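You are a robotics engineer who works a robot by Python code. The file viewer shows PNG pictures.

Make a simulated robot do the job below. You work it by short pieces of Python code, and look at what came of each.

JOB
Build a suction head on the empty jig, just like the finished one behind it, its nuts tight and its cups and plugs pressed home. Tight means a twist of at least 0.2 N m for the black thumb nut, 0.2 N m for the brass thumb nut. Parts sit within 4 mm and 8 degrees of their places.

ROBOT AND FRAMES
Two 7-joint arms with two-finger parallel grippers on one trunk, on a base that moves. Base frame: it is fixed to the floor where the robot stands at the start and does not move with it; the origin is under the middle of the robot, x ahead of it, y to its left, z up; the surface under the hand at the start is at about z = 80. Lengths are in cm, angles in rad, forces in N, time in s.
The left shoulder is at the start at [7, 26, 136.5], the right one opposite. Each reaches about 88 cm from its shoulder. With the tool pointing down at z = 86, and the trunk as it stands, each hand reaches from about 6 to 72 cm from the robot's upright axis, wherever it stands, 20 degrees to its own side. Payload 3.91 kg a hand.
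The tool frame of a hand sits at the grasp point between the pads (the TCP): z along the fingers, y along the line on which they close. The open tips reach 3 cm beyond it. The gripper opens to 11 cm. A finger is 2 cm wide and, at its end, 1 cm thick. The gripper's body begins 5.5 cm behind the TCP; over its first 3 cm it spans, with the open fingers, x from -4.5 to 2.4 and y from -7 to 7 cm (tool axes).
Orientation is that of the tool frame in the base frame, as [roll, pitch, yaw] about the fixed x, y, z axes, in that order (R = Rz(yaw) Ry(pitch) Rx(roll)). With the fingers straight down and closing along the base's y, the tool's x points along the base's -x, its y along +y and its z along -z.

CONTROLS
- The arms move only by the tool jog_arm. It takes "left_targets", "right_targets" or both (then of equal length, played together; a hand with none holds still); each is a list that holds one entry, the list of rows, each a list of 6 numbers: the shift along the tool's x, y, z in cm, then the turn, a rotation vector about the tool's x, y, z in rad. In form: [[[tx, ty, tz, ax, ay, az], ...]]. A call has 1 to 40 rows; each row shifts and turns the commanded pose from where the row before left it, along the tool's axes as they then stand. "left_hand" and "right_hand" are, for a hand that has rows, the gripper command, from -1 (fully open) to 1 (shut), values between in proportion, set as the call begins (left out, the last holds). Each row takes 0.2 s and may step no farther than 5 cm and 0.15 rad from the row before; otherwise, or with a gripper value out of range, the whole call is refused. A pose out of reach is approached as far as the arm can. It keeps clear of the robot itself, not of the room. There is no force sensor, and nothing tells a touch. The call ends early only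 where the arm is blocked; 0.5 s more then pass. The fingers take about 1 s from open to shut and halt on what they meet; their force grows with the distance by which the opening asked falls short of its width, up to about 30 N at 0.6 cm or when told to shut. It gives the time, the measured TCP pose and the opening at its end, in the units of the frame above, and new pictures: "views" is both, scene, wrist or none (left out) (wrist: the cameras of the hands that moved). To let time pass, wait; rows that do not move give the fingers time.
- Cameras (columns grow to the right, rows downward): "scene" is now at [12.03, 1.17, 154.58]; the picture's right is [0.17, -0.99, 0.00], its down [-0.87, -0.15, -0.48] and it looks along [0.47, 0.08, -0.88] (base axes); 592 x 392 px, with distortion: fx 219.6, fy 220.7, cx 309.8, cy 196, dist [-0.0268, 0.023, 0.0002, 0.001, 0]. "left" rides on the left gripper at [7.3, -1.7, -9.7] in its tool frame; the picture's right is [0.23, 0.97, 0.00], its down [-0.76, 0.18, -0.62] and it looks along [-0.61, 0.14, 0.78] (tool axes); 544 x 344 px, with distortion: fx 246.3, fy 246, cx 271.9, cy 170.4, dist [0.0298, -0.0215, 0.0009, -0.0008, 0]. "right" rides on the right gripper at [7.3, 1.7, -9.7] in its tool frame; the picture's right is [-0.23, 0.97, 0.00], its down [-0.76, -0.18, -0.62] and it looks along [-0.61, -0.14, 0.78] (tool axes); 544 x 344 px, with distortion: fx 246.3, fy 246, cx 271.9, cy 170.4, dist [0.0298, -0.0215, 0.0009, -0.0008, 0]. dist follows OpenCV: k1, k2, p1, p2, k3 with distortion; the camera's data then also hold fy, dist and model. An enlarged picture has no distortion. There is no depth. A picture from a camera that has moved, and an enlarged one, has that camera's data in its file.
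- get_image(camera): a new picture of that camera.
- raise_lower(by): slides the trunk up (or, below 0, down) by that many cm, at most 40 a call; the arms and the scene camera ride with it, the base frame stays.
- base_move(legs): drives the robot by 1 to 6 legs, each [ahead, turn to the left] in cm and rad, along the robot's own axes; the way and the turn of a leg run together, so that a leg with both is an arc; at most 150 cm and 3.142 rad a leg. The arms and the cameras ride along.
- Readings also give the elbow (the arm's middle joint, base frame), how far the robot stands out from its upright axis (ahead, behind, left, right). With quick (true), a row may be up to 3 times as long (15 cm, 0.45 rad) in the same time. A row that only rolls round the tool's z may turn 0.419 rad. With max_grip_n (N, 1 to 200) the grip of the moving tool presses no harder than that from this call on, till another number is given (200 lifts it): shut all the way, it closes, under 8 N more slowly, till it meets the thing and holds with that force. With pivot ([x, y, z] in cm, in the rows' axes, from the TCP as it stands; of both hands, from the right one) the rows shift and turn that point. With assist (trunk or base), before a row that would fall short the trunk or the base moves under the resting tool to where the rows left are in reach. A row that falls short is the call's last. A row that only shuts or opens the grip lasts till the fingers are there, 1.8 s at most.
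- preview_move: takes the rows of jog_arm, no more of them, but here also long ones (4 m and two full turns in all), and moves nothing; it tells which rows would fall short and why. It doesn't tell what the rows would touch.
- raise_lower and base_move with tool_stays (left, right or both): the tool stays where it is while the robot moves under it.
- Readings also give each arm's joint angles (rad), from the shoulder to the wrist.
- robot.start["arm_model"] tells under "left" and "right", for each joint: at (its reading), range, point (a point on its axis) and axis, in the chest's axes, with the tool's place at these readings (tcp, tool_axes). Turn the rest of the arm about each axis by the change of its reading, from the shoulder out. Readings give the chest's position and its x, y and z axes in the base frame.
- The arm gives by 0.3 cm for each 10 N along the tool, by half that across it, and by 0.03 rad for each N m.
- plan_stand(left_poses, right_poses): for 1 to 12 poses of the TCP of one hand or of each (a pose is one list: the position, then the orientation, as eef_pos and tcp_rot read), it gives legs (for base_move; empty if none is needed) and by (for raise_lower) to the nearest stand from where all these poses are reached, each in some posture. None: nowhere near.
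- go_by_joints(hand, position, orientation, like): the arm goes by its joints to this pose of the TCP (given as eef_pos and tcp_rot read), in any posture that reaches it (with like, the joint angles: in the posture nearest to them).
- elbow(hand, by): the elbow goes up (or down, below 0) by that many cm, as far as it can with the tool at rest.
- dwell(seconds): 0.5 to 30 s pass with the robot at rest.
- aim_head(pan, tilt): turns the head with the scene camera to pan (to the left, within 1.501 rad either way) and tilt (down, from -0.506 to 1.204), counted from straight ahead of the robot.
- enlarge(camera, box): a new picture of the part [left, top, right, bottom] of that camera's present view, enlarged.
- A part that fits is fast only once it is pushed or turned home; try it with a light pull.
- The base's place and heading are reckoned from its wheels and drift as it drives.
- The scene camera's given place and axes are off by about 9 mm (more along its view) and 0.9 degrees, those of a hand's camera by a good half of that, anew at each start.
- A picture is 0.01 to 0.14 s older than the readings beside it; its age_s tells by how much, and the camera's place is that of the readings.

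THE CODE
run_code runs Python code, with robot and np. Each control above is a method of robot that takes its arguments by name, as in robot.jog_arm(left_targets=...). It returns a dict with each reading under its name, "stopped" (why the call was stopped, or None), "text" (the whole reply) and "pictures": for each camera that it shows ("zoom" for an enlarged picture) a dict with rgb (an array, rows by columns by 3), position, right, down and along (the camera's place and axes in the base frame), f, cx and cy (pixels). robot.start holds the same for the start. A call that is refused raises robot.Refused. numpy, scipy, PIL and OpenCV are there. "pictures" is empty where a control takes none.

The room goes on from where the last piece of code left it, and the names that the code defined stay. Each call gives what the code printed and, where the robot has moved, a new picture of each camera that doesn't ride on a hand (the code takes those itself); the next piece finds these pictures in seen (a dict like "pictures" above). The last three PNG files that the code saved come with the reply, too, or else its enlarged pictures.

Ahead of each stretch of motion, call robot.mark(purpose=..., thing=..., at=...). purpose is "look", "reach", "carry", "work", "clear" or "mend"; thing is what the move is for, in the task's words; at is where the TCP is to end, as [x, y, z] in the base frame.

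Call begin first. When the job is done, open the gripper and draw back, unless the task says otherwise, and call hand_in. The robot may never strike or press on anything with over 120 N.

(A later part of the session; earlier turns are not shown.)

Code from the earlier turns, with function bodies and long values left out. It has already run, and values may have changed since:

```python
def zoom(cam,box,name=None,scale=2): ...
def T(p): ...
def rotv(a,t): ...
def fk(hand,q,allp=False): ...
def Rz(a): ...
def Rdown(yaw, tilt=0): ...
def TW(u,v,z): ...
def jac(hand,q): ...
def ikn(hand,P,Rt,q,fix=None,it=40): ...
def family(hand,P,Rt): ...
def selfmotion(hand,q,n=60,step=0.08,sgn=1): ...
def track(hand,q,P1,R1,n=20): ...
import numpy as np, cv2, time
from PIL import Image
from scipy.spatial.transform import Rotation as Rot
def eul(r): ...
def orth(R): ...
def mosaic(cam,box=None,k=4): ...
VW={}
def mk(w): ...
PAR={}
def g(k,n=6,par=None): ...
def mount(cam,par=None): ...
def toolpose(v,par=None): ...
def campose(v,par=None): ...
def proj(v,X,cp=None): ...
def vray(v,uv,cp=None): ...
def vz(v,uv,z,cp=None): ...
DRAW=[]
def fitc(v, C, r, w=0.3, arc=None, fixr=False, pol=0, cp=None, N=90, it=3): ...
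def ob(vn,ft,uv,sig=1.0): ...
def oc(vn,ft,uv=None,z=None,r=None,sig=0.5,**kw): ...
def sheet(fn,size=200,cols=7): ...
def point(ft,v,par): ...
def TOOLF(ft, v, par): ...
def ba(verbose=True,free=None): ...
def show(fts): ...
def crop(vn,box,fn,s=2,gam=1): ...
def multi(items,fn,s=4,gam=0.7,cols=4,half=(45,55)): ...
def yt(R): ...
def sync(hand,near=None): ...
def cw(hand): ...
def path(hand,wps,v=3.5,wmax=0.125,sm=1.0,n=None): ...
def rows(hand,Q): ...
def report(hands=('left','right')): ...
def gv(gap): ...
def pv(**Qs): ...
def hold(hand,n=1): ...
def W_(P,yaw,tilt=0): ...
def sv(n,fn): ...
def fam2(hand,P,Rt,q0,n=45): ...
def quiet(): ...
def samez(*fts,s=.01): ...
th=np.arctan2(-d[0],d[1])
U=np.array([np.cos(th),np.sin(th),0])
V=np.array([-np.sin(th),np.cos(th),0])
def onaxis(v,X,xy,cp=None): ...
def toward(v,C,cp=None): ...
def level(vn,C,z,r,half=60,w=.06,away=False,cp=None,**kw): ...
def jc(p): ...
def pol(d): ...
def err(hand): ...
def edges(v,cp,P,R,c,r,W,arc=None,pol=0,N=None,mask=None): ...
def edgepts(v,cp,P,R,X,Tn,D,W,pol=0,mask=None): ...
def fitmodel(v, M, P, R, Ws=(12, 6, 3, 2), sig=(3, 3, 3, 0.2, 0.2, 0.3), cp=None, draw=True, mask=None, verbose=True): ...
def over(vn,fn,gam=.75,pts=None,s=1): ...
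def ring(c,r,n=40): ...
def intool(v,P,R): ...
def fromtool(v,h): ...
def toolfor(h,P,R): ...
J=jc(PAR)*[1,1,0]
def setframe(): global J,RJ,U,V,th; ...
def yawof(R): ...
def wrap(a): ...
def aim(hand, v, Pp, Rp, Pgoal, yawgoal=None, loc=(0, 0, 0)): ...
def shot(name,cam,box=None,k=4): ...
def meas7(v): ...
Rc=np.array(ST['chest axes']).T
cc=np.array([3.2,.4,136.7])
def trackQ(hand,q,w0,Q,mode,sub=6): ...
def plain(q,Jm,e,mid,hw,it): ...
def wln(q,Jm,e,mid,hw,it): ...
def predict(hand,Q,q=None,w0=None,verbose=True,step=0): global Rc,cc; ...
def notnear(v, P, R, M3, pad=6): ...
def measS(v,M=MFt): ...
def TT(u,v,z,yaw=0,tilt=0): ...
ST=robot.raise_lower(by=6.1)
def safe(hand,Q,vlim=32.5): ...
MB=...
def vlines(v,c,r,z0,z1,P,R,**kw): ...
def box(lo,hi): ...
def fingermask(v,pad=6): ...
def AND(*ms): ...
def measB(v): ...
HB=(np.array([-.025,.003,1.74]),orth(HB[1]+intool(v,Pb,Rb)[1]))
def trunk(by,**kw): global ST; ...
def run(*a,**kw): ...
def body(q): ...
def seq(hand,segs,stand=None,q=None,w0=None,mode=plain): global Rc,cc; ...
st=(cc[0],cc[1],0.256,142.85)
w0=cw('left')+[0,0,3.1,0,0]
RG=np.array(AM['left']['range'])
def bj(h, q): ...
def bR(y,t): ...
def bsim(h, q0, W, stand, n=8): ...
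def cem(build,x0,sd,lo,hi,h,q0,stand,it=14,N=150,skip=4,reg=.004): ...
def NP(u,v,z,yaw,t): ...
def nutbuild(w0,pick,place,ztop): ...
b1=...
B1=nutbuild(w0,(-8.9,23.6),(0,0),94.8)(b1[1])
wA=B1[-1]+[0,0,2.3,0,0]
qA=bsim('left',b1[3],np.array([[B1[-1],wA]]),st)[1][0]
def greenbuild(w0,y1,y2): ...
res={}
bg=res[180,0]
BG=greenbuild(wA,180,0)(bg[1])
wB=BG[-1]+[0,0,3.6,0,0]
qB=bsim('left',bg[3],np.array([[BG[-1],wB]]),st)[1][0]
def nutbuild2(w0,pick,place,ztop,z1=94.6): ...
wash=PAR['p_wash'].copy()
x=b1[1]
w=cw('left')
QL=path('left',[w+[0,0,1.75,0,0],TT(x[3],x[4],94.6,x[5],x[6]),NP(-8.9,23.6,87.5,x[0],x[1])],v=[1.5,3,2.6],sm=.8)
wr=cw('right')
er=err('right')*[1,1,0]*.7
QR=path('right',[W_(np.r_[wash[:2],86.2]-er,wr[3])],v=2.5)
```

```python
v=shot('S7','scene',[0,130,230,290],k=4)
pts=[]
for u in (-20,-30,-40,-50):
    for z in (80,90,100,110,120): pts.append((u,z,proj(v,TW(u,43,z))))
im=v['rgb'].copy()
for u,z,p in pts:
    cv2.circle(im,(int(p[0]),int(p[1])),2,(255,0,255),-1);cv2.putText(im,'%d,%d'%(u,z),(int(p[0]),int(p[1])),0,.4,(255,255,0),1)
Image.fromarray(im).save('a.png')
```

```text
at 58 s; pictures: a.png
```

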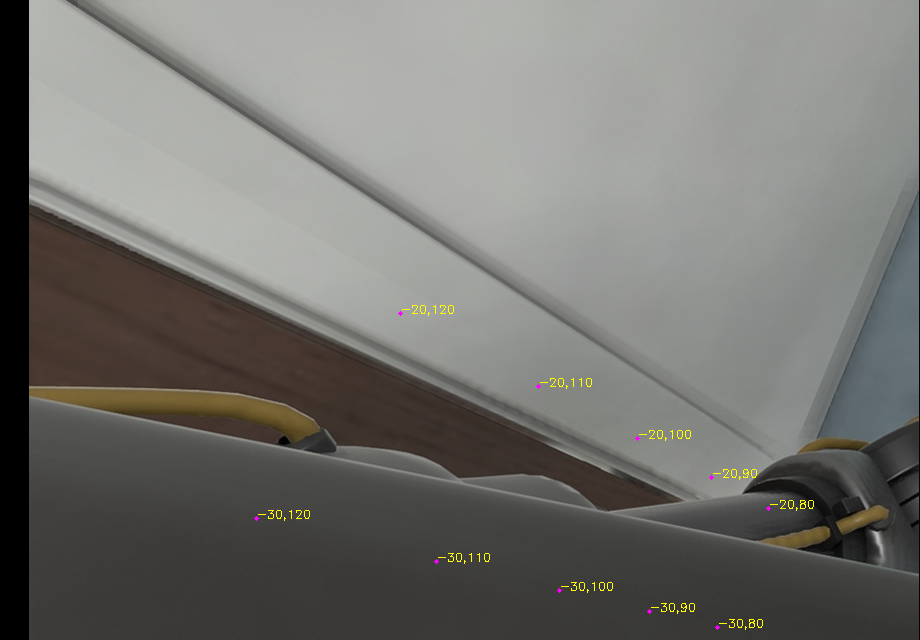

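```python
p=zoom('scene',[120,230,180,265],'a.png',1)
src=r'''
def bsim(h,q0,W,stand,n=8):
    N=len(W);q=np.tile(q0,(N,1)).astype(float);c=np.array([stand[0],stand[1],stand[3]]);Rc_=Rz(stand[2]);out=[]
    for k in range(W.shape[1]-1):
        for s in np.linspace(0,1,n+1)[1:]:
            w=W[:,k]+(W[:,k+1]-W[:,k])*s;Pt=(w[:,:3]-c)@Rc_;Rt=Rc_.T@bR(w[:,3],w[:,4])
            for it in range(2):
                P,R,pts,Jm=bj(h,q);e=np.concatenate([Pt-P,20*Rot.from_matrix(Rt@R.transpose(0,2,1)).as_rotvec()],1)
                q=q+(Jm.transpose(0,2,1)@np.linalg.solve(Jm@Jm.transpose(0,2,1)+.01*np.eye(6),e[...,None]))[...,0]
            E=pts[:,3]@Rc_.T+c-J;ev=E@V;lim=np.interp(E@U,[-27,-19],[29.5,33]);mg=np.minimum(q-RG[:,0],RG[:,1]-q)
            out.append(np.stack([(lim-ev)/40 if h=='left' else 1+0*ev,q[:,1]-np.clip(-.02-.355*q[:,0],-.37,-.06),mg[:,5]-.05,mg[:,4]-.08,mg[:,3]-.15,mg[:,6]-.08,.1-np.linalg.norm(e,axis=1)/10],1))
    return np.stack(out,1),q
def stand(): return (cc[0],cc[1],np.arctan2(Rc[1,0],Rc[0,0]),cc[2])
def safe(hand,Q,mm=0.0):
    M,q=bsim(hand,np.array(ST[hand+'_joint angles']),np.vstack([cw(hand),Q])[None],stand(),n=2);m=M[0].min(0)
    print('  model: wall,body,j6,j5,j4,j7',m[:6].round(2),'end q',q[0].round(2),'elbow',T(cc+Rc@fk(hand,q[0],True)[2][3]).round(0))
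    ok=pv(**{hand:Q[:40]})
    return ok and (hand=='right' or (m[0]>=mm and m[2:4].min()>-.01))
'''
exec(src)
q0=np.array(ST['left_joint angles']);w=cw('left');w0=w+[0,0,1.75,0,0];q1=bsim('left',q0,np.array([[w,w0]]),stand())[1][0]
b1=cem(nutbuild(w0,(-8.9,23.6),(0,0),94.8),[0,.12,20,2,14,40,.05,0,11,0],[40,.1,40,2,2,30,.1,2,2,40],[-170,0,-170,-4,12,-100,-.2,-8,4,-170],[170,.5,170,4,18,130,.5,4,16,170],'left',q1,stand(),it=18)
x=b1[1]
QL=path('left',[w0,TT(x[3],x[4],94.6,x[5],x[6]),NP(-8.9,23.6,87.5,x[0],x[1])],v=[1.5,3,2.6],sm=.8);print(safe('left',QL))
```

```text
score 0.064 x [-4.52  0.13 48.82  2.24 14.78 15.97  0.05  3.24 11.88 -0.86] 
   margins wall,body,j6,j5,j4,j7 [0.07 0.07 0.07 1.02 0.44 1.53] q [ 0.34 -0.07 -0.9   1.5   0.37 -1.81  1.38]
  model: wall,body,j6,j5,j4,j7 [0.07 0.   0.06 0.84 0.42 1.08] end q [-0.24  0.01 -0.04  1.94 -0.07 -1.57  0.04] elbow [-43.  26. 105.]
preview {'left': 20} every row is in reach
True
at 58 s; pictures: scene, a.png
```

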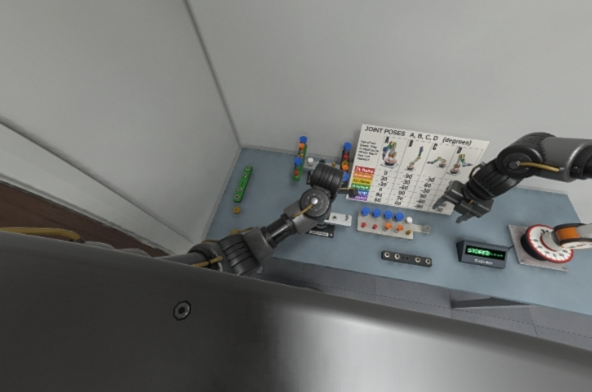

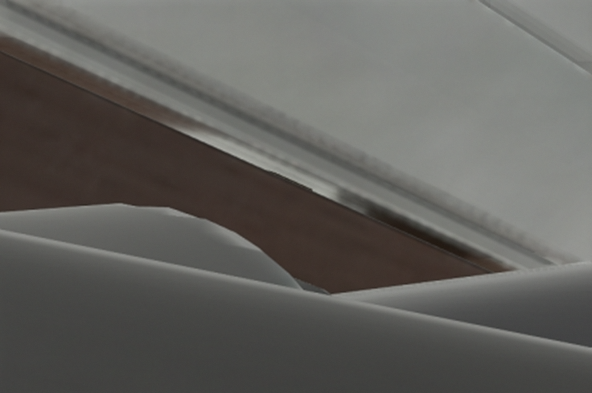

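```python
robot.mark(purpose='reach',thing='washer and black thumb nut',at=[float(a) for a in np.r_[wash[:2],84.1]])
QR2=np.vstack([hold('right',len(QL)-len(QR)),QR])
run(left=QL,right=QR2,rg=gv(4.4))
v=shot('R11','right',[170,30,400,190],k=4)
MW=[dict(c=[0,0,0],r=1.4),dict(c=[0,0,0],r=.44),dict(c=[0,0,-.48],r=1.4,side=45)]
Pw,Rw=fitmodel(v,MW,wash,np.eye(3),Ws=(20,10,4,2),sig=(1,1,.15,.003,.003,.001));over('R11','a.png')
shot('L16','left',[150,20,400,190],k=4);sv('L16','b.png')
shot('S8','scene',[280,175,370,235],k=6);sv('S8','c.png')
```

```text
left P [30.31 32.84 87.55] T [-9.34 23.91 87.55] err [-0.22  0.24  0.05] [ 0.    -0.004  0.002] gap 5.55 q [-0.246, 0.002, -0.028, 1.953, -0.049, -1.569, 0.01] elbowT [-43.  26. 105.]
right P [ 61.25 -25.39  85.86] T [  5.03 -40.44  85.86] err [ 0.08  0.08 -0.34] [-0.002 -0.001 -0.003] gap 4.41 q [1.208, 0.66, -2.142, 1.23, -0.733, -0.038, -0.469] elbowT [ -9. -48. 130.]
t 62.3 chest [3.17, 0.39, 142.71] stopped: None
fit R11 P [ 61.301 -25.477  81.881] rpy [-0. -0.  0.] sd [0.023 0.008 0.048 0.003 0.003 0.001] 43:0.1/0.1 24:-0.4/0.5 14:-0.2/0.2
at 62 s; pictures: scene, a.png, b.png, c.png
```

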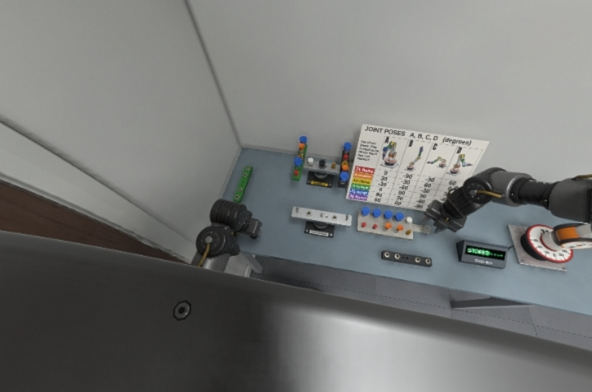

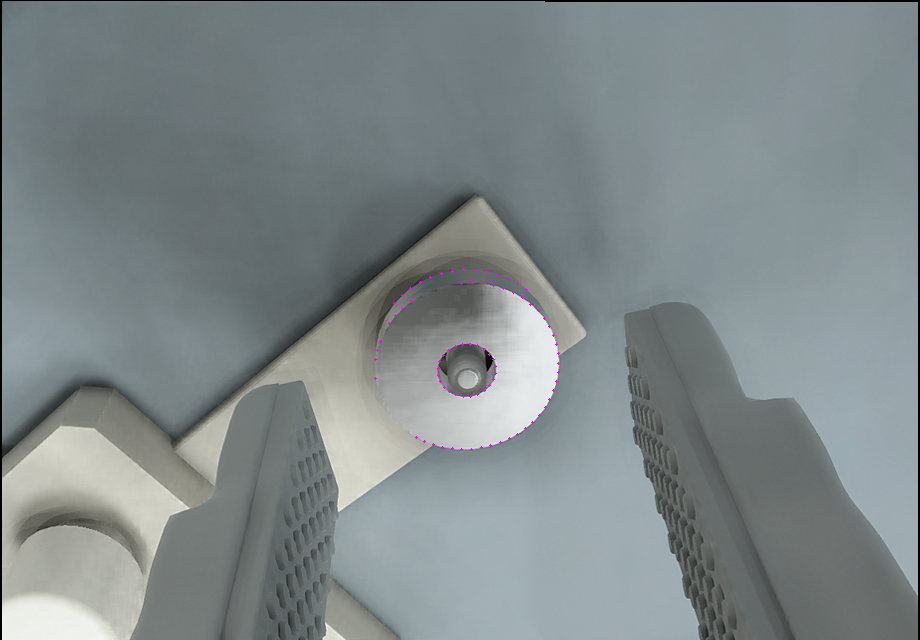

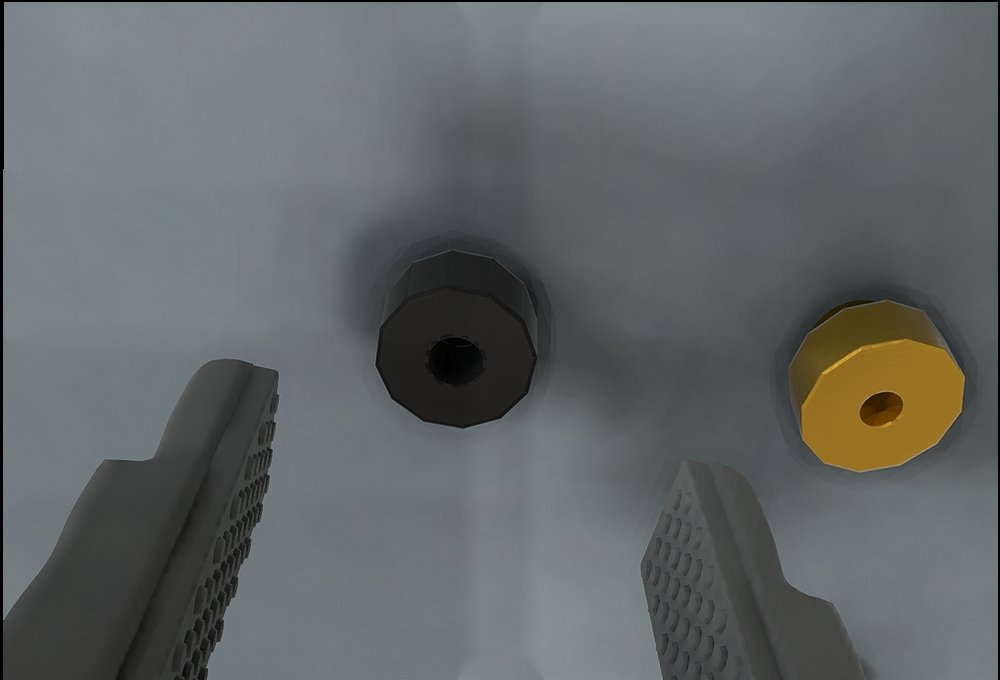

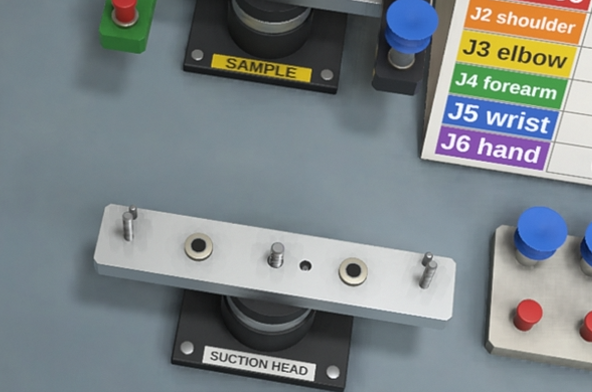

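```python
Pt,Rt=toolpose(v);w=cw('right');G=Pw+[0,0,2.25];print(G-Pt);w[:3]+=(G-Pt)*[.7,.7,1]
run(right=path('right',[w],v=1.1,sm=.5))
run(right=hold('right'),rg=1)
v=shot('R12','right',[200,70,370,180],k=5)
Pw,Rw=fitmodel(v,MW,Pw,np.eye(3),Ws=(20,10,4,2),sig=(1,1,.15,.01,.01,.001));over('R12','a.png')
HW=intool(v,Pw,Rw);print(HW[0])
v15=VW['L15'];Pb,Rb=fromtool(v15,HB)
Pq,Rq=fitmodel(v15,[dict(c=[0,0,2.13],r=.29,side=100)]+vlines(v15,[0,0],.4,.2,1.8,Pb,Rb),Pb,Rb,Ws=(6,3,2),sig=(.2,.2,.02,.001,.001,.001),draw=False);print('stud in beam',Rb.T@(Pq-Pb))
PB,RB=fitmodel(VW['S8'],MB[2:],J+[0,0,88.0],Rz(th+np.pi/2),Ws=(5,3,2),sig=(.3,.3,.05,.002,.002,.03),draw=False)
w=cw('right');G=J+[0,0,90.15+.48+HW[0][2]+1.3]
Q=path('right',[w+[0,0,3,0,0],W_(TW(3,-30,93),w[3]),W_(TW(0,-12,95.5),w[3]),W_(G+[0,0,.3],w[3])],v=[1.8,3.5,3.5,2.6]);Q=np.vstack([Q,Q[-1:]])
robot.mark(purpose='carry',thing='washer',at=[float(a) for a in G-[0,0,3]])
if 2.5<ST['right_finger_gap']<2.9 and safe('right',Q): run(right=Q)
v=shot('R13','right',[130,0,430,200],k=4);sv('R13','b.png')
```

```text
[ 0.0528  0.012  -1.7756]
right P [ 61.37 -25.3   84.06] T [  5.17 -40.39  84.06] err [ 0.16  0.16 -0.36] [ 0.    -0.001 -0.003] gap 4.41 q [1.168, 0.627, -2.142, 1.154, -0.707, -0.014, -0.489] elbowT [ -9. -47. 128.]
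t 63.2 chest [3.17, 0.39, 142.71] stopped: None
right P [ 61.38 -25.32  84.05] T [  5.17 -40.41  84.05] err [ 0.17  0.14 -0.37] [ 0.    -0.001 -0.005] gap 2.66 q [1.168, 0.627, -2.142, 1.154, -0.705, -0.014, -0.489] elbowT [ -9. -47. 128.]
t 63.7 chest [3.16, 0.39, 142.71] stopped: None
fit R12 P [ 61.277 -25.336  81.789] rpy [-0.23 -0.12  0.  ] sd [0.023 0.009 0.043 0.008 0.008 0.001] 54:0.3/0.5 23:-0.7/0.7 14:-0.2/0.2
[-0.1169 -0.0065  2.2262]
fit L15 P [45.787 12.186 88.061] rpy [ -0.03  -0.   105.38] sd [0.012 0.018 0.02  0.001 0.001 0.001] 12:-0.2/0.3 12:1.0/1.0 12:0.2/0.2
stud in beam [-0.0952  0.0276 -0.0013]
fit S8 P [45.827 12.349 88.003] rpy [ -0.     0.   105.42] sd [0.026 0.026 0.049 0.002 0.002 0.003] 24:0.1/0.1 24:0.0/0.1 38:0.0/0.1 40:0.0/0.1 38:-0.1/0.1 40:-0.1/0.1
  model: wall,body,j6,j5,j4,j7 [1.   0.3  1.67 0.23 0.68 2.43] end q [ 1.28 -0.07 -1.96  1.38 -1.16 -0.22  0.35] elbow [ -2. -21. 131.]
preview {'right': 18} every row is in reach
right P [46.1  12.6  93.93] T [ 0.51  0.21 93.93] err [ 0.44  0.34 -0.53] [ 0.    -0.001 -0.003] gap 2.66 q [1.25, -0.073, -1.934, 1.335, -1.171, -0.236, 0.309] elbowT [ -2. -21. 130.]
t 67.6 chest [3.36, 0.25, 143.02] stopped: None
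at 68 s; pictures: scene, a.png, b.png
```

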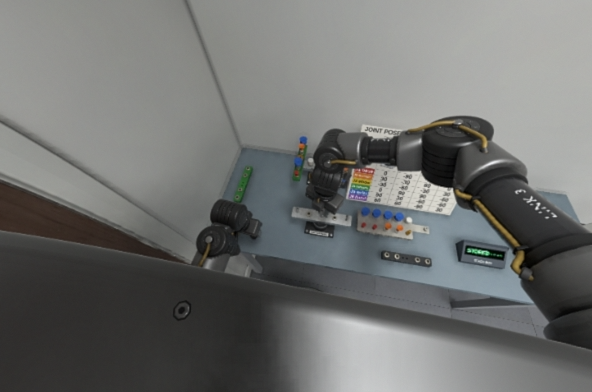

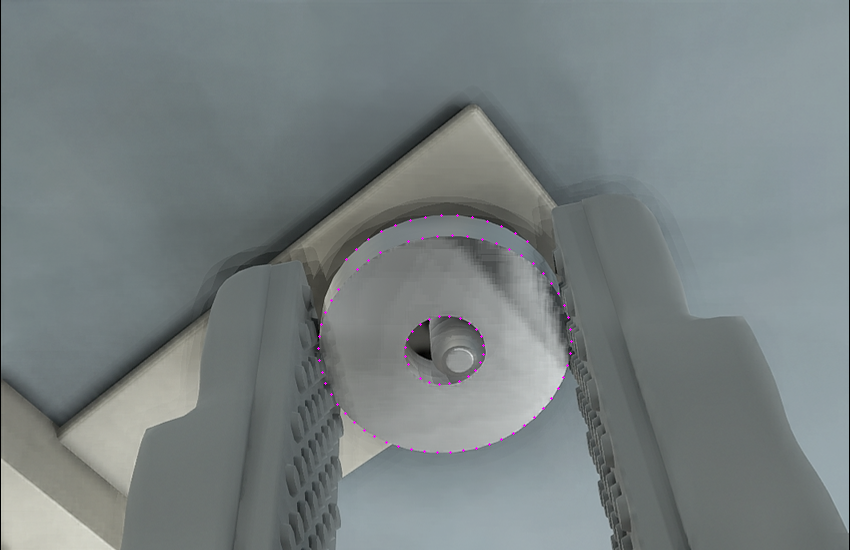

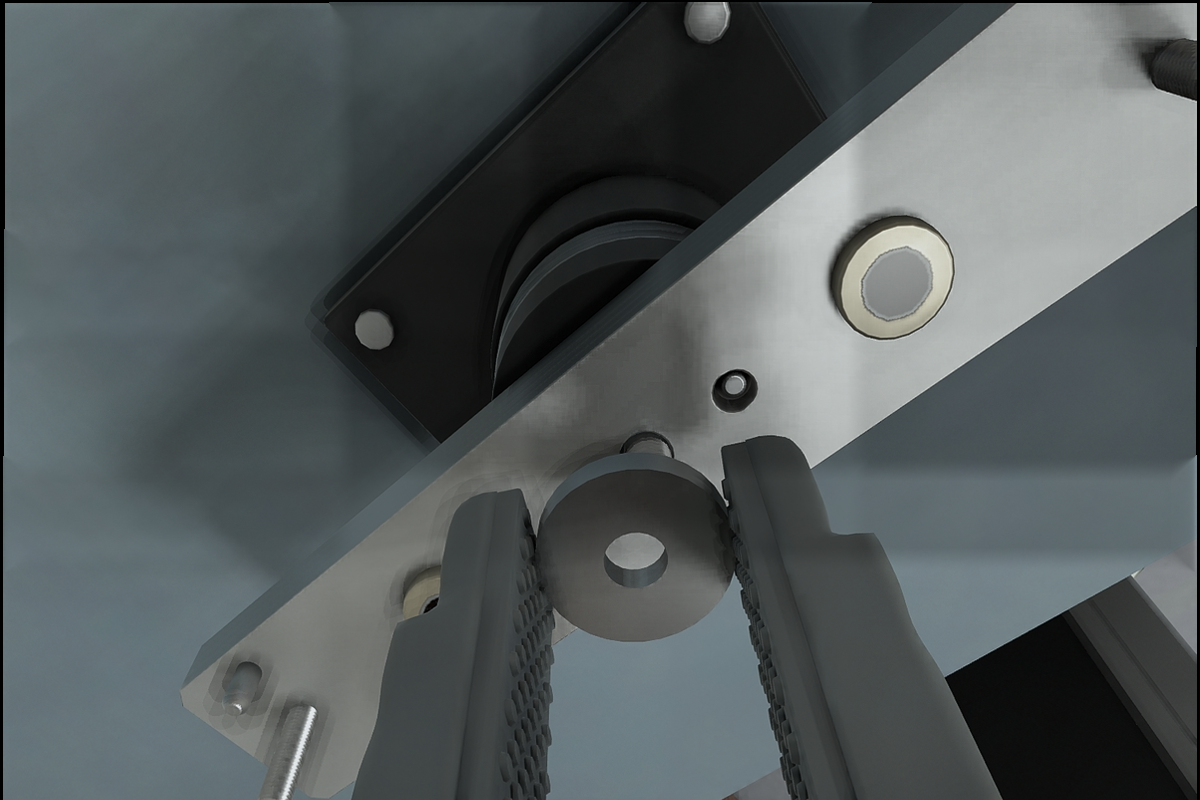

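```python
MBJ=[dict(c=[0,0,0],r=.462),dict(c=[-1.8,0,0],r=.355,w=1.5),dict(c=[-4.6,0,.46],r=.84,side=-70),dict(c=[4.6,0,.46],r=.84,side=-70)]+[dict(a=[a,1.99*s,0],b=[b,1.99*s,0],n=[0,s,0],w=.6) for s in (1,-1) for a,b in [(-10,-.1),(0,10)]]+[dict(a=[10.6,-1.5,0],b=[10.6,1.5,0],n=[1,0,0],w=.5)]
def measW(v,H=None,M=MW,rr=1.42,hh=.48,Ws=(16,8,4,2)):
    Pw,Rw=fromtool(v,H or HW);mk_=AND(notnear(v,Pw,Rw,np.vstack([ring([0,0,0],rr),ring([0,0,-hh],rr)])),fingermask(v))
    Pq,Rq=fitmodel(v,MBJ,PB,RB,Ws=Ws,sig=(.4,.4,.3,.003,.003,.01),mask=mk_);return Pw,Rw,Pq,Rq
Pw,Rw=fitmodel(v,MW,*fromtool(v,HW),Ws=(6,4,2),sig=(.3,.3,.1,.01,.01,.001),mask=fingermask(v,-6));print(intool(v,Pw,Rw)[0],HW[0])
Pw,Rw,Pq,Rq=measW(v)
over('R13','a.png',.6,proj(v,np.vstack([ring(Pq+Rq@[-.05,0,z],.4,20) for z in (0,)])))
w=aim('right',v,Pw,Rw,Pq+Rq@[-.04,.01,2.13+.25],loc=(0,0,-.48))
```

```text
fit R13 P [45.945 12.593 91.756] rpy [-0.27 -0.23  0.08] sd [0.026 0.011 0.047 0.009 0.008 0.001] 44:0.1/0.2 24:-0.6/0.6 14:-0.2/0.2
[-0.1248 -0.0078  2.2371] [-0.1169 -0.0065  2.2262]
fit R13 P [45.613 12.352 88.015] rpy [ -0.02  -0.08 105.45] sd [0.019 0.008 0.048 0.003 0.003 0.001] 9:0.1/0.2 24:-0.3/0.5 12:1.6/1.6 0:0.0/0.0 35:0.3/0.3 1:-0.8/0.8 44:0.3/0.3 60:-0.1/0.2 23:-2.7/2.7
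offset of part [-0.34  -0.282 -0.891] yaw 0.00 deg
at 68 s; pictures: a.png
```

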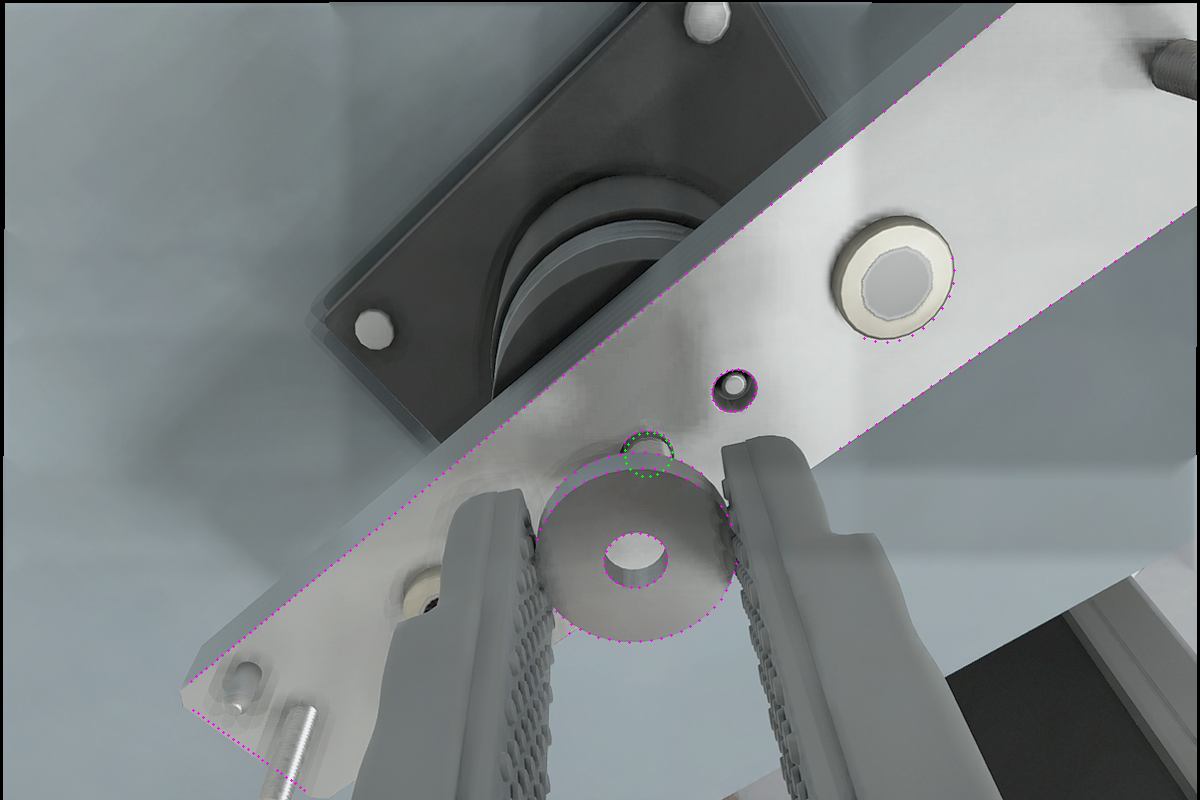

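```python
MBJ[-1]=dict(a=[10.55,-1.5,0],b=[10.55,1.5,0],n=[1,0,0],w=.3);MBJ[2]['r']=MBJ[3]['r']=.81
STUD=np.array([-.02,0,2.13])
def soft(d,k=.09):
    d=np.array(d,float);n=np.hypot(*d[:2]);d[:2]*=max(n-k,.55*n)/max(n,1e-6);return d
w=aim('right',v,Pw,Rw,Pq+Rq@STUD+[0,0,.25],loc=(0,0,-.48));w0=cw('right');d=soft(w-w0)
run(right=np.array([w0+d*[1,1,.6,1,1],w0+d,w0+d]))
v=shot('R14','right',[150,10,410,180],k=4);Pw,Rw,Pq,Rq=measW(v);over('R14','a.png',.6,proj(v,ring(Pq+Rq@STUD,.3,20)))
w=aim('right',v,Pw,Rw,Pq+Rq@STUD,loc=(0,0,-.48))
```

```text
offset of part [-0.336 -0.259 -0.891] yaw 0.00 deg
right P [45.69 12.35 93.06] T [ 0.05  0.08 93.06] err [ 0.29  0.29 -0.5 ] [-0.002 -0.001 -0.005] gap 2.66 q [1.246, -0.08, -1.965, 1.333, -1.141, -0.232, 0.316] elbowT [ -2. -21. 130.]
t 68.4 chest [3.14, 0.43, 142.84] stopped: None
fit R14 P [45.674 12.242 88.049] rpy [ -0.02  -0.02 105.34] sd [0.019 0.007 0.048 0.003 0.003 0.001] 6:0.4/0.4 24:-0.2/0.3 12:0.1/0.4 0:0.0/0.0 26:0.5/0.5 2:-0.8/0.8 38:0.2/0.2 60:-0.3/0.5 0:0.0/0.0
offset of part [ 0.061 -0.144 -0.183] yaw 0.00 deg
at 68 s; pictures: scene, a.png
```

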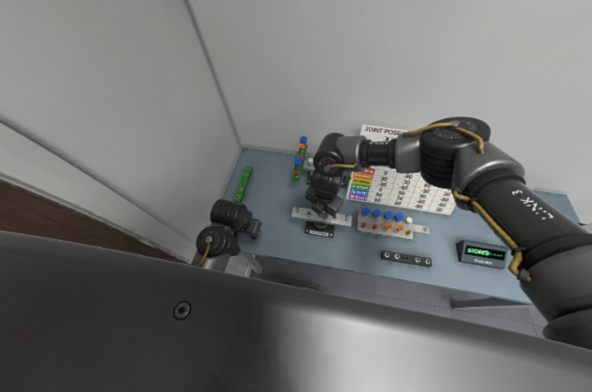

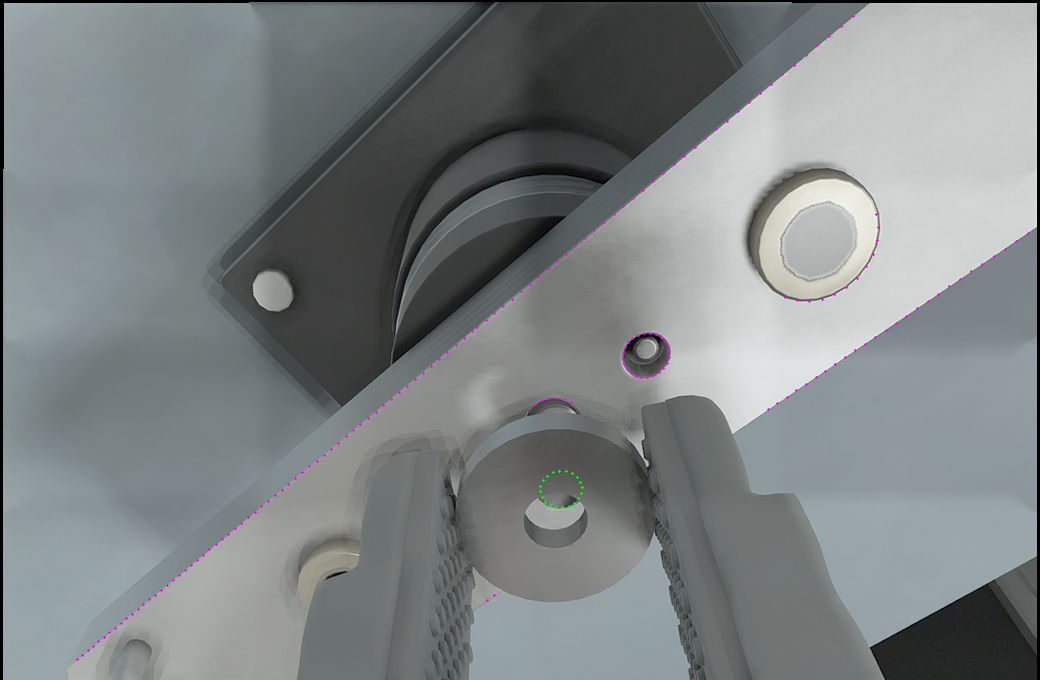

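```python
w0=cw('right');d=w-w0;d[:2]*=.8;w1=w0+d;e0=v['P']-w0[:3]
run(right=np.array([w1+[0,0,.1,0,0],w1+[0,0,-.25,0,0],w1+[0,0,-.6,0,0]]))
if err('right')[2]-e0[2]<.28: run(right=np.array([w1+[0,0,-1.15,0,0],w1+[0,0,-1.68,0,0]]))
v=shot('R15','right',[200,70,370,180],k=4);sv('R15','a.png')
```

```text
right P [45.83 12.11 92.48] T [ 0.12 -0.19 92.48] err [ 0.38  0.17 -0.3 ] [-0.002 -0.003 -0.003] gap 2.66 q [1.236, -0.079, -1.972, 1.319, -1.131, -0.236, 0.3] elbowT [ -3. -21. 129.]
t 69.4 chest [3.12, 0.45, 142.84] stopped: None
right P [45.79 12.21 91.35] T [ 0.11 -0.09 91.35] err [ 0.34  0.27 -0.35] [-0.002 -0.001 -0.005] gap 2.66 q [1.216, -0.084, -1.983, 1.292, -1.112, -0.239, 0.281] elbowT [ -3. -21. 129.]
t 70.1 chest [3.14, 0.43, 142.84] stopped: None
at 70 s; pictures: scene, a.png
```

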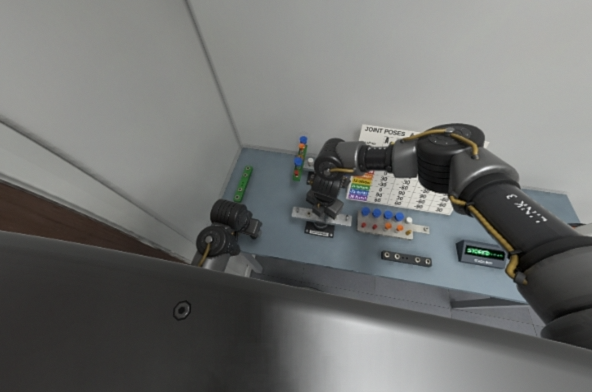

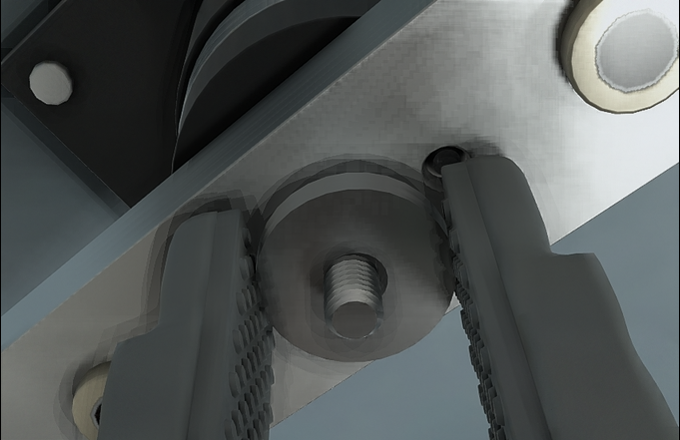

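```python
w=cw('right');WAIT=TT(0,-21,97.5,300)
robot.mark(purpose='clear',thing='washer',at=[float(a) for a in WAIT[:3]])
run(right=hold('right'),rg=gv(4.2),quiet=True)
Q=path('right',[w+[0,0,4,0,0],WAIT],v=[2,3],wmax=.14)
if safe('right',Q): run(right=Q)
shot('S9','scene',[280,175,370,235],k=6);sv('S9','c.png')
v=VW['L16']
oc('L16','n2',(881,409),w=.25);oc('L16','nb',(456,360),w=.2);sheet('b.png',250,2);ba(False);show(['n1','n2','nb'])
multi([('L16',(457,340)),('L16',(877,385))],'a.png',s=4,half=(100,105),cols=2,gam=.45)
```

```text
model: wall,body,j6,j5,j4,j7 [1.   0.3  1.71 0.2  0.52 0.69] end q [ 1.61  0.31 -2.44  1.85 -0.72 -0.17 -2.24] elbow [ -1. -36. 142.]
preview {'right': 23} every row is in reach
right P [51.47 -7.87 97.19] T [  0.25 -20.95  97.19] err [ 0.23  0.11 -0.31] [-0.002 -0.004 -0.004] gap 4.19 q [1.482, 0.414, -2.185, 1.817, -0.951, -0.232, -2.318] elbowT [ -2. -40. 138.]
t 75.7 chest [3.15, 0.57, 142.55] stopped: None
L16 n2 [28.37 38.94 82.35] r 0.327 q 0.13
L16 nb [30.8  32.57 81.8 ] r 0.442 q 0.16
BA cost 66.9, obs 408, par 313
n1 [36.64 43.92 82.  ] T [-0.3  32.92 82.  ] sd [0.09 0.13 0.21] r [0.315 0.314]
n2 [28.56 39.21 82.  ] T [-9.34 30.52 82.  ] sd [0.08 0.13 0.21] r [0.321 0.336]
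nb [30.71 32.56 82.  ] T [-9.02 23.54 82.  ] sd [0.06 0.05 0.13] r [0.44  0.437]
at 76 s; pictures: scene, c.png, b.png, a.png
```

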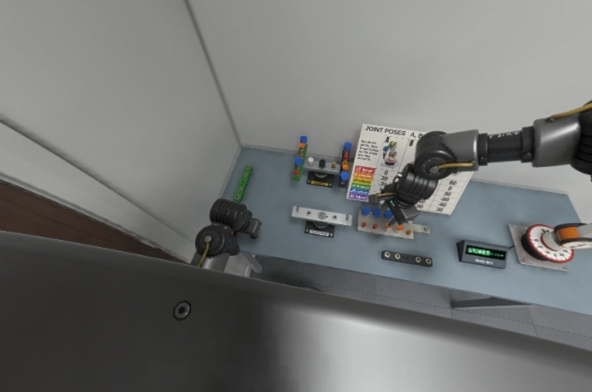

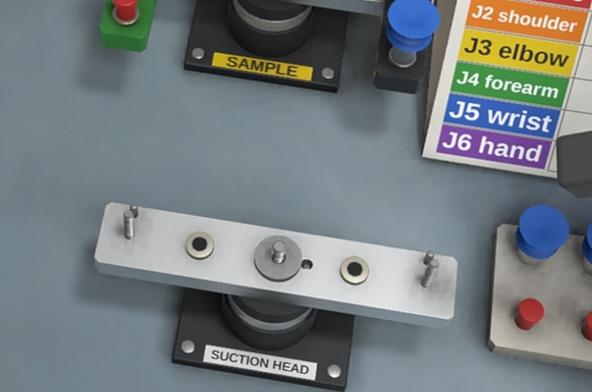

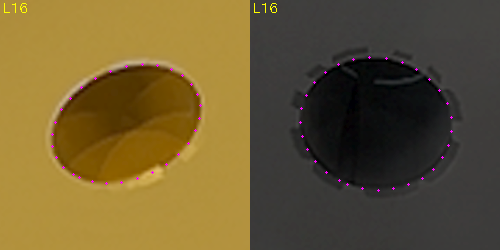

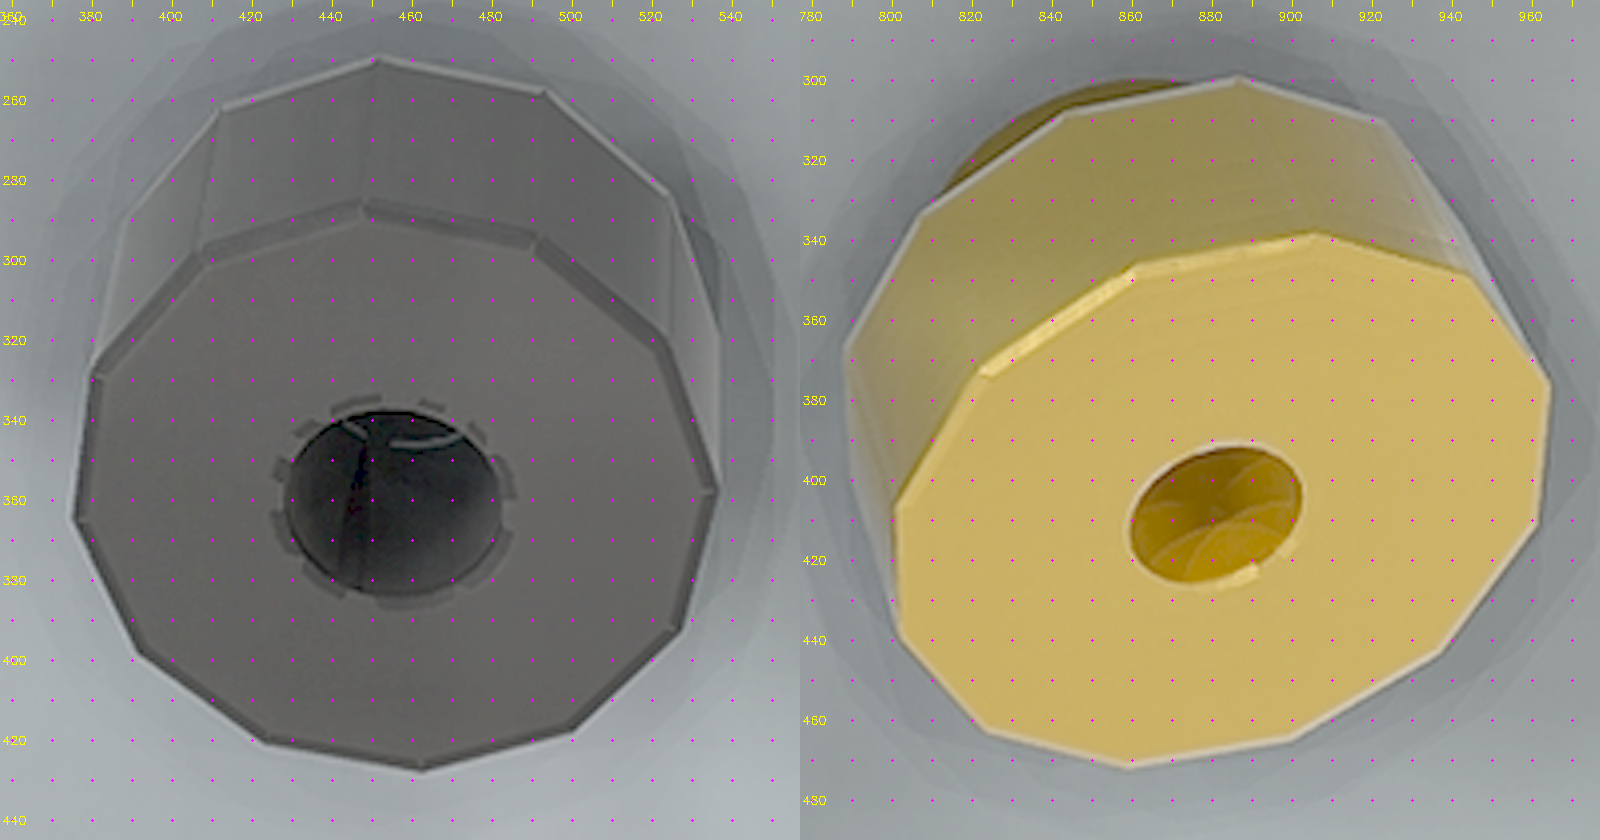

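```python
for ft,vs,bs in [('nb',[(375,365),(391,398.5),(422.5,420.7),(462.5,428),(500,418),(527.5,393),(536.5,357.5)],[(412.5,261.5),(451.5,249),(493,257.5),(524.5,283)]),('n2',[(801.5,438),(823.5,463),(859.5,472),(900,465.5),(937.5,443),(962,411),(965,376)],[(807,333),(843,308),(887,299),(923.5,309.5)])]:
    C=PAR['p_'+ft];pp=np.array([pol(vz(v,x,C[2]-.03)-C) for x in vs]);print(ft,pp[:,0],pp[:,1]%30)
    rr=pp[:,0].mean()
    for x in bs:
        zs=np.arange(80,82,.01);d=[abs(np.linalg.norm((vz(v,x,z)-C)[:2])-rr) for z in zs];print('  head bottom',C[2]-zs[np.argmin(d)])
print(np.degrees(cw('left')[3]))
```

```text
nb [1.302 1.315 1.313 1.314 1.31  1.31  1.297] [29.008 28.621 27.814 28.084 27.678 27.447 27.648]
  head bottom 1.1617953548969098
  head bottom 1.1717953548969149
  head bottom 1.1617953548969098
  head bottom 1.18179535489692
n2 [1.302 1.316 1.326 1.345 1.333 1.333 1.315] [23.136 24.763 24.871 23.811 23.458 22.81  22.783]
  head bottom 1.1604464340128686
  head bottom 1.1604464340128686
  head bottom 1.1604464340128686
  head bottom 1.1404464340128584
10.879830196381741
at 76 s; pictures: none, as the robot has not moved
```

```python
def nutmodel(v,P,R,hole,Rr=1.315):
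    d=R.T@(campose(v)[0]-P);a0=np.arctan2(d[1],d[0]);M=[dict(c=[0,0,0],r=hole)]
    for k in range(12):
        a,b,m=np.radians([30*k,30*k+30,30*k+15]);n=np.array([np.cos(m),np.sin(m),0]);A=Rr*np.array([np.cos(a),np.sin(a),0]);B=Rr*np.array([np.cos(b),np.sin(b),0]);A,B=A*.88+B*.12,A*.12+B*.88
        facing=(d-n*Rr)@n>0
        if not facing: M.append(dict(a=A+[0,0,-.03],b=B+[0,0,-.03],n=n))
        else: M.append(dict(a=A+[0,0,-1.18],b=B+[0,0,-1.18],n=n))
    return M
def fitnut(v,P,R,hole,sig=(1,1,.15,.004,.004,.1),Ws=(14,8,4,2),mask=None,**kw):
    P,R=fitmodel(v,nutmodel(v,P,R,hole),P,R,Ws=Ws,sig=sig,mask=mask,verbose=False,**kw);print('nut',P.round(3),np.degrees(Rot.from_matrix(R).as_euler('xyz')).round(1));return P,R
Pn,Rn=fitnut(v,PAR['p_nb'],Rz(np.radians(28)),.44,draw=False)
t_=cw('left')[4];y_=np.radians(13);Pt,Rt=toolpose(v);w=cw('left')
G=Pn+[0,0,1.72]-.3*np.array([np.cos(y_),np.sin(y_),0]);w[:3]+=G-Pt;w[3]+=y_-yt(Rt)[0];print(G-Pt)
robot.mark(purpose='reach',thing='black thumb nut',at=[float(a) for a in G])
Q=path('left',[w+[0,0,1.6,0,0],w],v=[1.5,1.1],sm=.5)
if safe('left',Q): run(left=Q,lg=gv(4.4))
v=shot('L17','left',[200,70,370,180],k=4)
Pn,Rn=fitnut(v,Pn,Rn,.44);over('L17','a.png',.6);print(intool(v,Pn,Rn)[0])
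```

```text
nut [30.806 32.594 81.867] [ 0.  -0.  28.1]
[ 0.1707 -0.3939 -3.9549]
  model: wall,body,j6,j5,j4,j7 [0.07 0.07 0.4  1.31 0.43 2.81] end q [-0.23  0.04 -0.09  1.81 -0.05 -1.45  0.11] elbow [-42.  27. 105.]
preview {'left': 4} every row is in reach
left P [30.88 32.41 83.72] T [-8.9  23.35 83.72] err [0.18 0.21 0.17] [ 0.001 -0.005 -0.005] gap 4.37 q [-0.232, 0.031, -0.075, 1.826, -0.052, -1.454, 0.101] elbowT [-42.  27. 105.]
t 76.9 chest [3.17, 0.52, 142.55] stopped: None
nut [30.855 32.541 82.081] [ 0.  -0.1 28. ]
[0.1905 0.0963 1.6864]
at 77 s; pictures: scene, a.png
```

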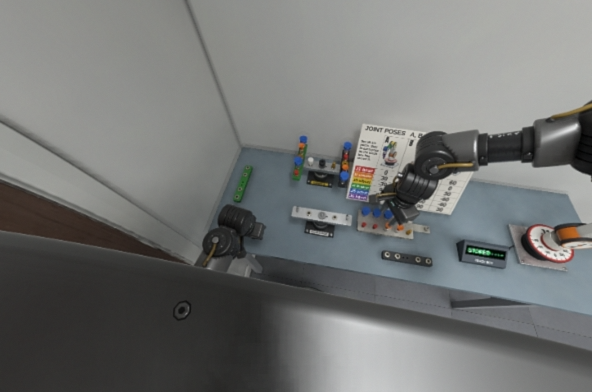

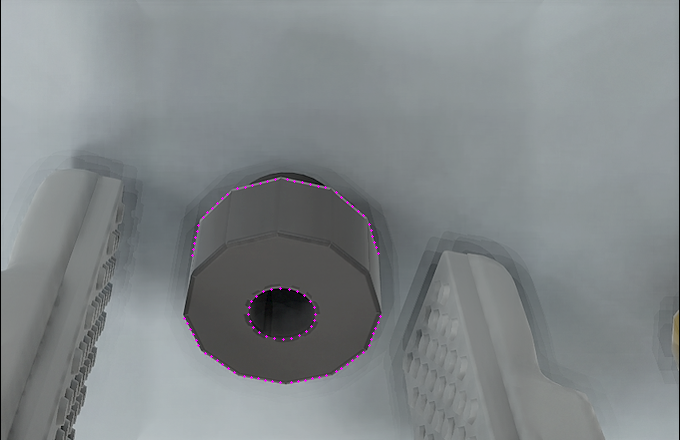

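```python
run(left=hold('left'),lg=1)
v=shot('L18','left',[215,85,335,165],k=6)
Pn,Rn=fitnut(v,Pn,Rn,.44,sig=(1,1,.3,.01,.01,.1),mask=fingermask(v,-3));over('L18','a.png',.6);HN=intool(v,Pn,Rn);print(HN[0])
PB,RB=fitmodel(VW['S9'],MB[2:],PB,RB,Ws=(5,3,2),sig=(.3,.3,.05,.002,.002,.03),draw=False)
x=b1[1];w=cw('left');y2=th+np.radians(x[2]);Rt=Rdown(y2,t_)
G=J+[0,0,90.15+2.0+1.1]-Rt@HN[0]
Q=path('left',[w+[0,0,2.3,0,0],TT(x[7]-.5,x[8]+1.5,93,x[9],t_),W_(G-[0,.15,0],y2,t_)],v=[1.8,3,2.4]);Q=np.vstack([Q,Q[-1:]]);print(G)
for w_ in Q: print(T(w_[:3]+Rdown(*w_[3:])@HN[0]-[0,0,2]).round(1),end=' ')
safe('left',Q)
```

```text
left P [30.93 32.37 83.72] T [-8.87 23.3  83.72] err [0.23 0.17 0.17] [ 0.001 -0.005 -0.005] gap 2.39 q [-0.232, 0.031, -0.077, 1.826, -0.052, -1.454, 0.103] elbowT [-43.  27. 105.]
t 77.7 chest [3.18, 0.39, 142.51] stopped: None
nut [30.828 32.389 82.119] [-0.1 -0.2 27.6]
[ 0.2852 -0.0007  1.639 ]
fit S9 P [45.828 12.349 88.005] rpy [ -0.     0.   105.43] sd [0.026 0.025 0.049 0.002 0.002 0.003] 24:0.0/0.1 24:0.0/0.1 38:0.0/0.0 40:0.0/0.1 38:-0.1/0.1 40:-0.1/0.1
[45.6903 12.3223 94.9124]
[-9.2 23.2 80.1] [-9.1 23.1 81.6] [-7.7 22.  83.1] [-5.6 20.3 84.3] [-3.6 18.5 85.6] [-1.5 16.8 86.8] [ 0.6 15.1 88.1] [ 2.3 13.3 89.2] [ 2.3 11.4 89.6] [ 1.9  9.5 89.9] [ 1.5  7.6 90.2] [ 1.1  5.6 90.4] [ 0.7  3.7 90.7] [ 0.3  1.8 91. ] [ 0.   0.1 91.2] [-0.  -0.1 91.2] [-0.  -0.1 91.2]   model: wall,body,j6,j5,j4,j7 [0.06 0.07 0.08 1.03 0.48 1.53] end q [ 0.36 -0.07 -0.9   1.56  0.36 -1.88  1.4 ] elbow [-22.  21. 108.]
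preview {'left': 17} every row is in reach
at 78 s; pictures: scene, a.png
```

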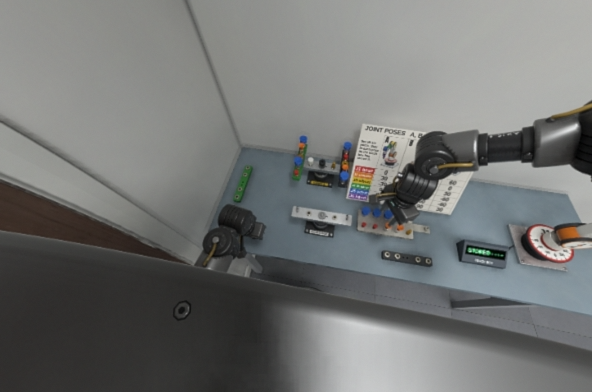

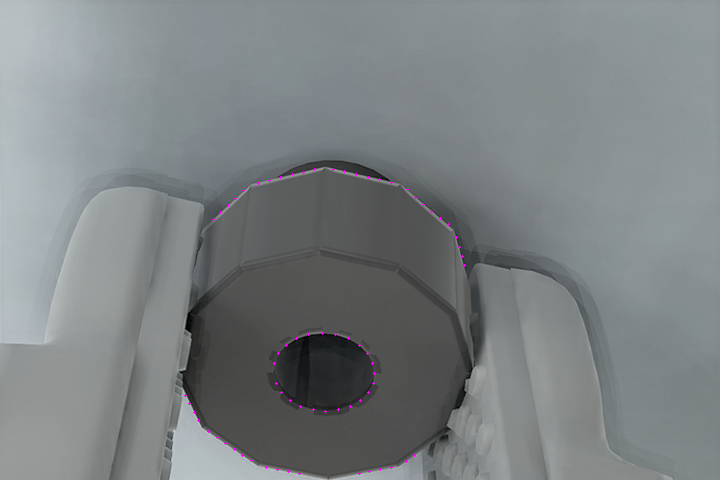

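```python
def slide(hand,H,dz):
    # move an in-hand point along the camera's ray by dz (tool z)
    o=mount(hand)[0];d=H[0]-o;return (H[0]+d*dz/d[2],H[1])
HN=slide('left',HN,.06);print(HN[0])
G=J+[0,0,90.15+2.0+1.1]-Rt@HN[0]
Q=path('left',[w+[0,0,2.3,0,0],TT(3.8,15.5,92.5,x[9],t_),TT(4.2,7,95.2,20,t_),W_(G-[0,.15,0],y2,t_)],v=[1.8,3,2.6,2.2]);Q=np.vstack([Q,Q[-1:]])
for w_ in Q: print(T(w_[:3]+Rdown(*w_[3:])@HN[0]-[0,0,2]).round(1),end=' ')
robot.mark(purpose='carry',thing='black thumb nut',at=[float(a) for a in G-[0,0,2]])
if safe('left',Q): run(left=Q)
v=shot('L19','left',[130,0,430,200],k=4);sv('L19','a.png')
```

```text
[0.2475 0.0073 1.699 ]
[-9.2 23.2 80.1] [-9.  23.1 81.6] [-7.3 22.1 83.1] [-5.  20.7 84.3] [-2.6 19.3 85.5] [-0.2 17.9 86.7] [ 2.2 16.4 88. ] [ 3.7 14.6 89. ] [ 3.9 12.1 89.9] [ 4.1  9.6 90.7] [ 4.   7.2 91.3] [ 3.2  5.3 91.4] [ 2.1  3.5 91.4] [ 1.   1.7 91.3] [ 0.1  0.1 91.3] [-0.  -0.1 91.2] [-0.  -0.1 91.2]   model: wall,body,j6,j5,j4,j7 [0.07 0.07 0.08 1.01 0.49 1.54] end q [ 0.36 -0.07 -0.91  1.56  0.38 -1.88  1.39] elbow [-22.  21. 108.]
preview {'left': 17} every row is in reach
left P [45.79 12.5  95.12] T [ 0.19  0.19 95.12] err [0.11 0.37 0.15] [-0.001  0.004 -0.003] gap 2.39 q [0.363, -0.066, -0.892, 1.569, 0.356, -1.895, 1.391] elbowT [-22.  20. 108.]
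t 81.5 chest [3.2, 0.4, 142.51] stopped: None
at 81 s; pictures: scene, a.png
```

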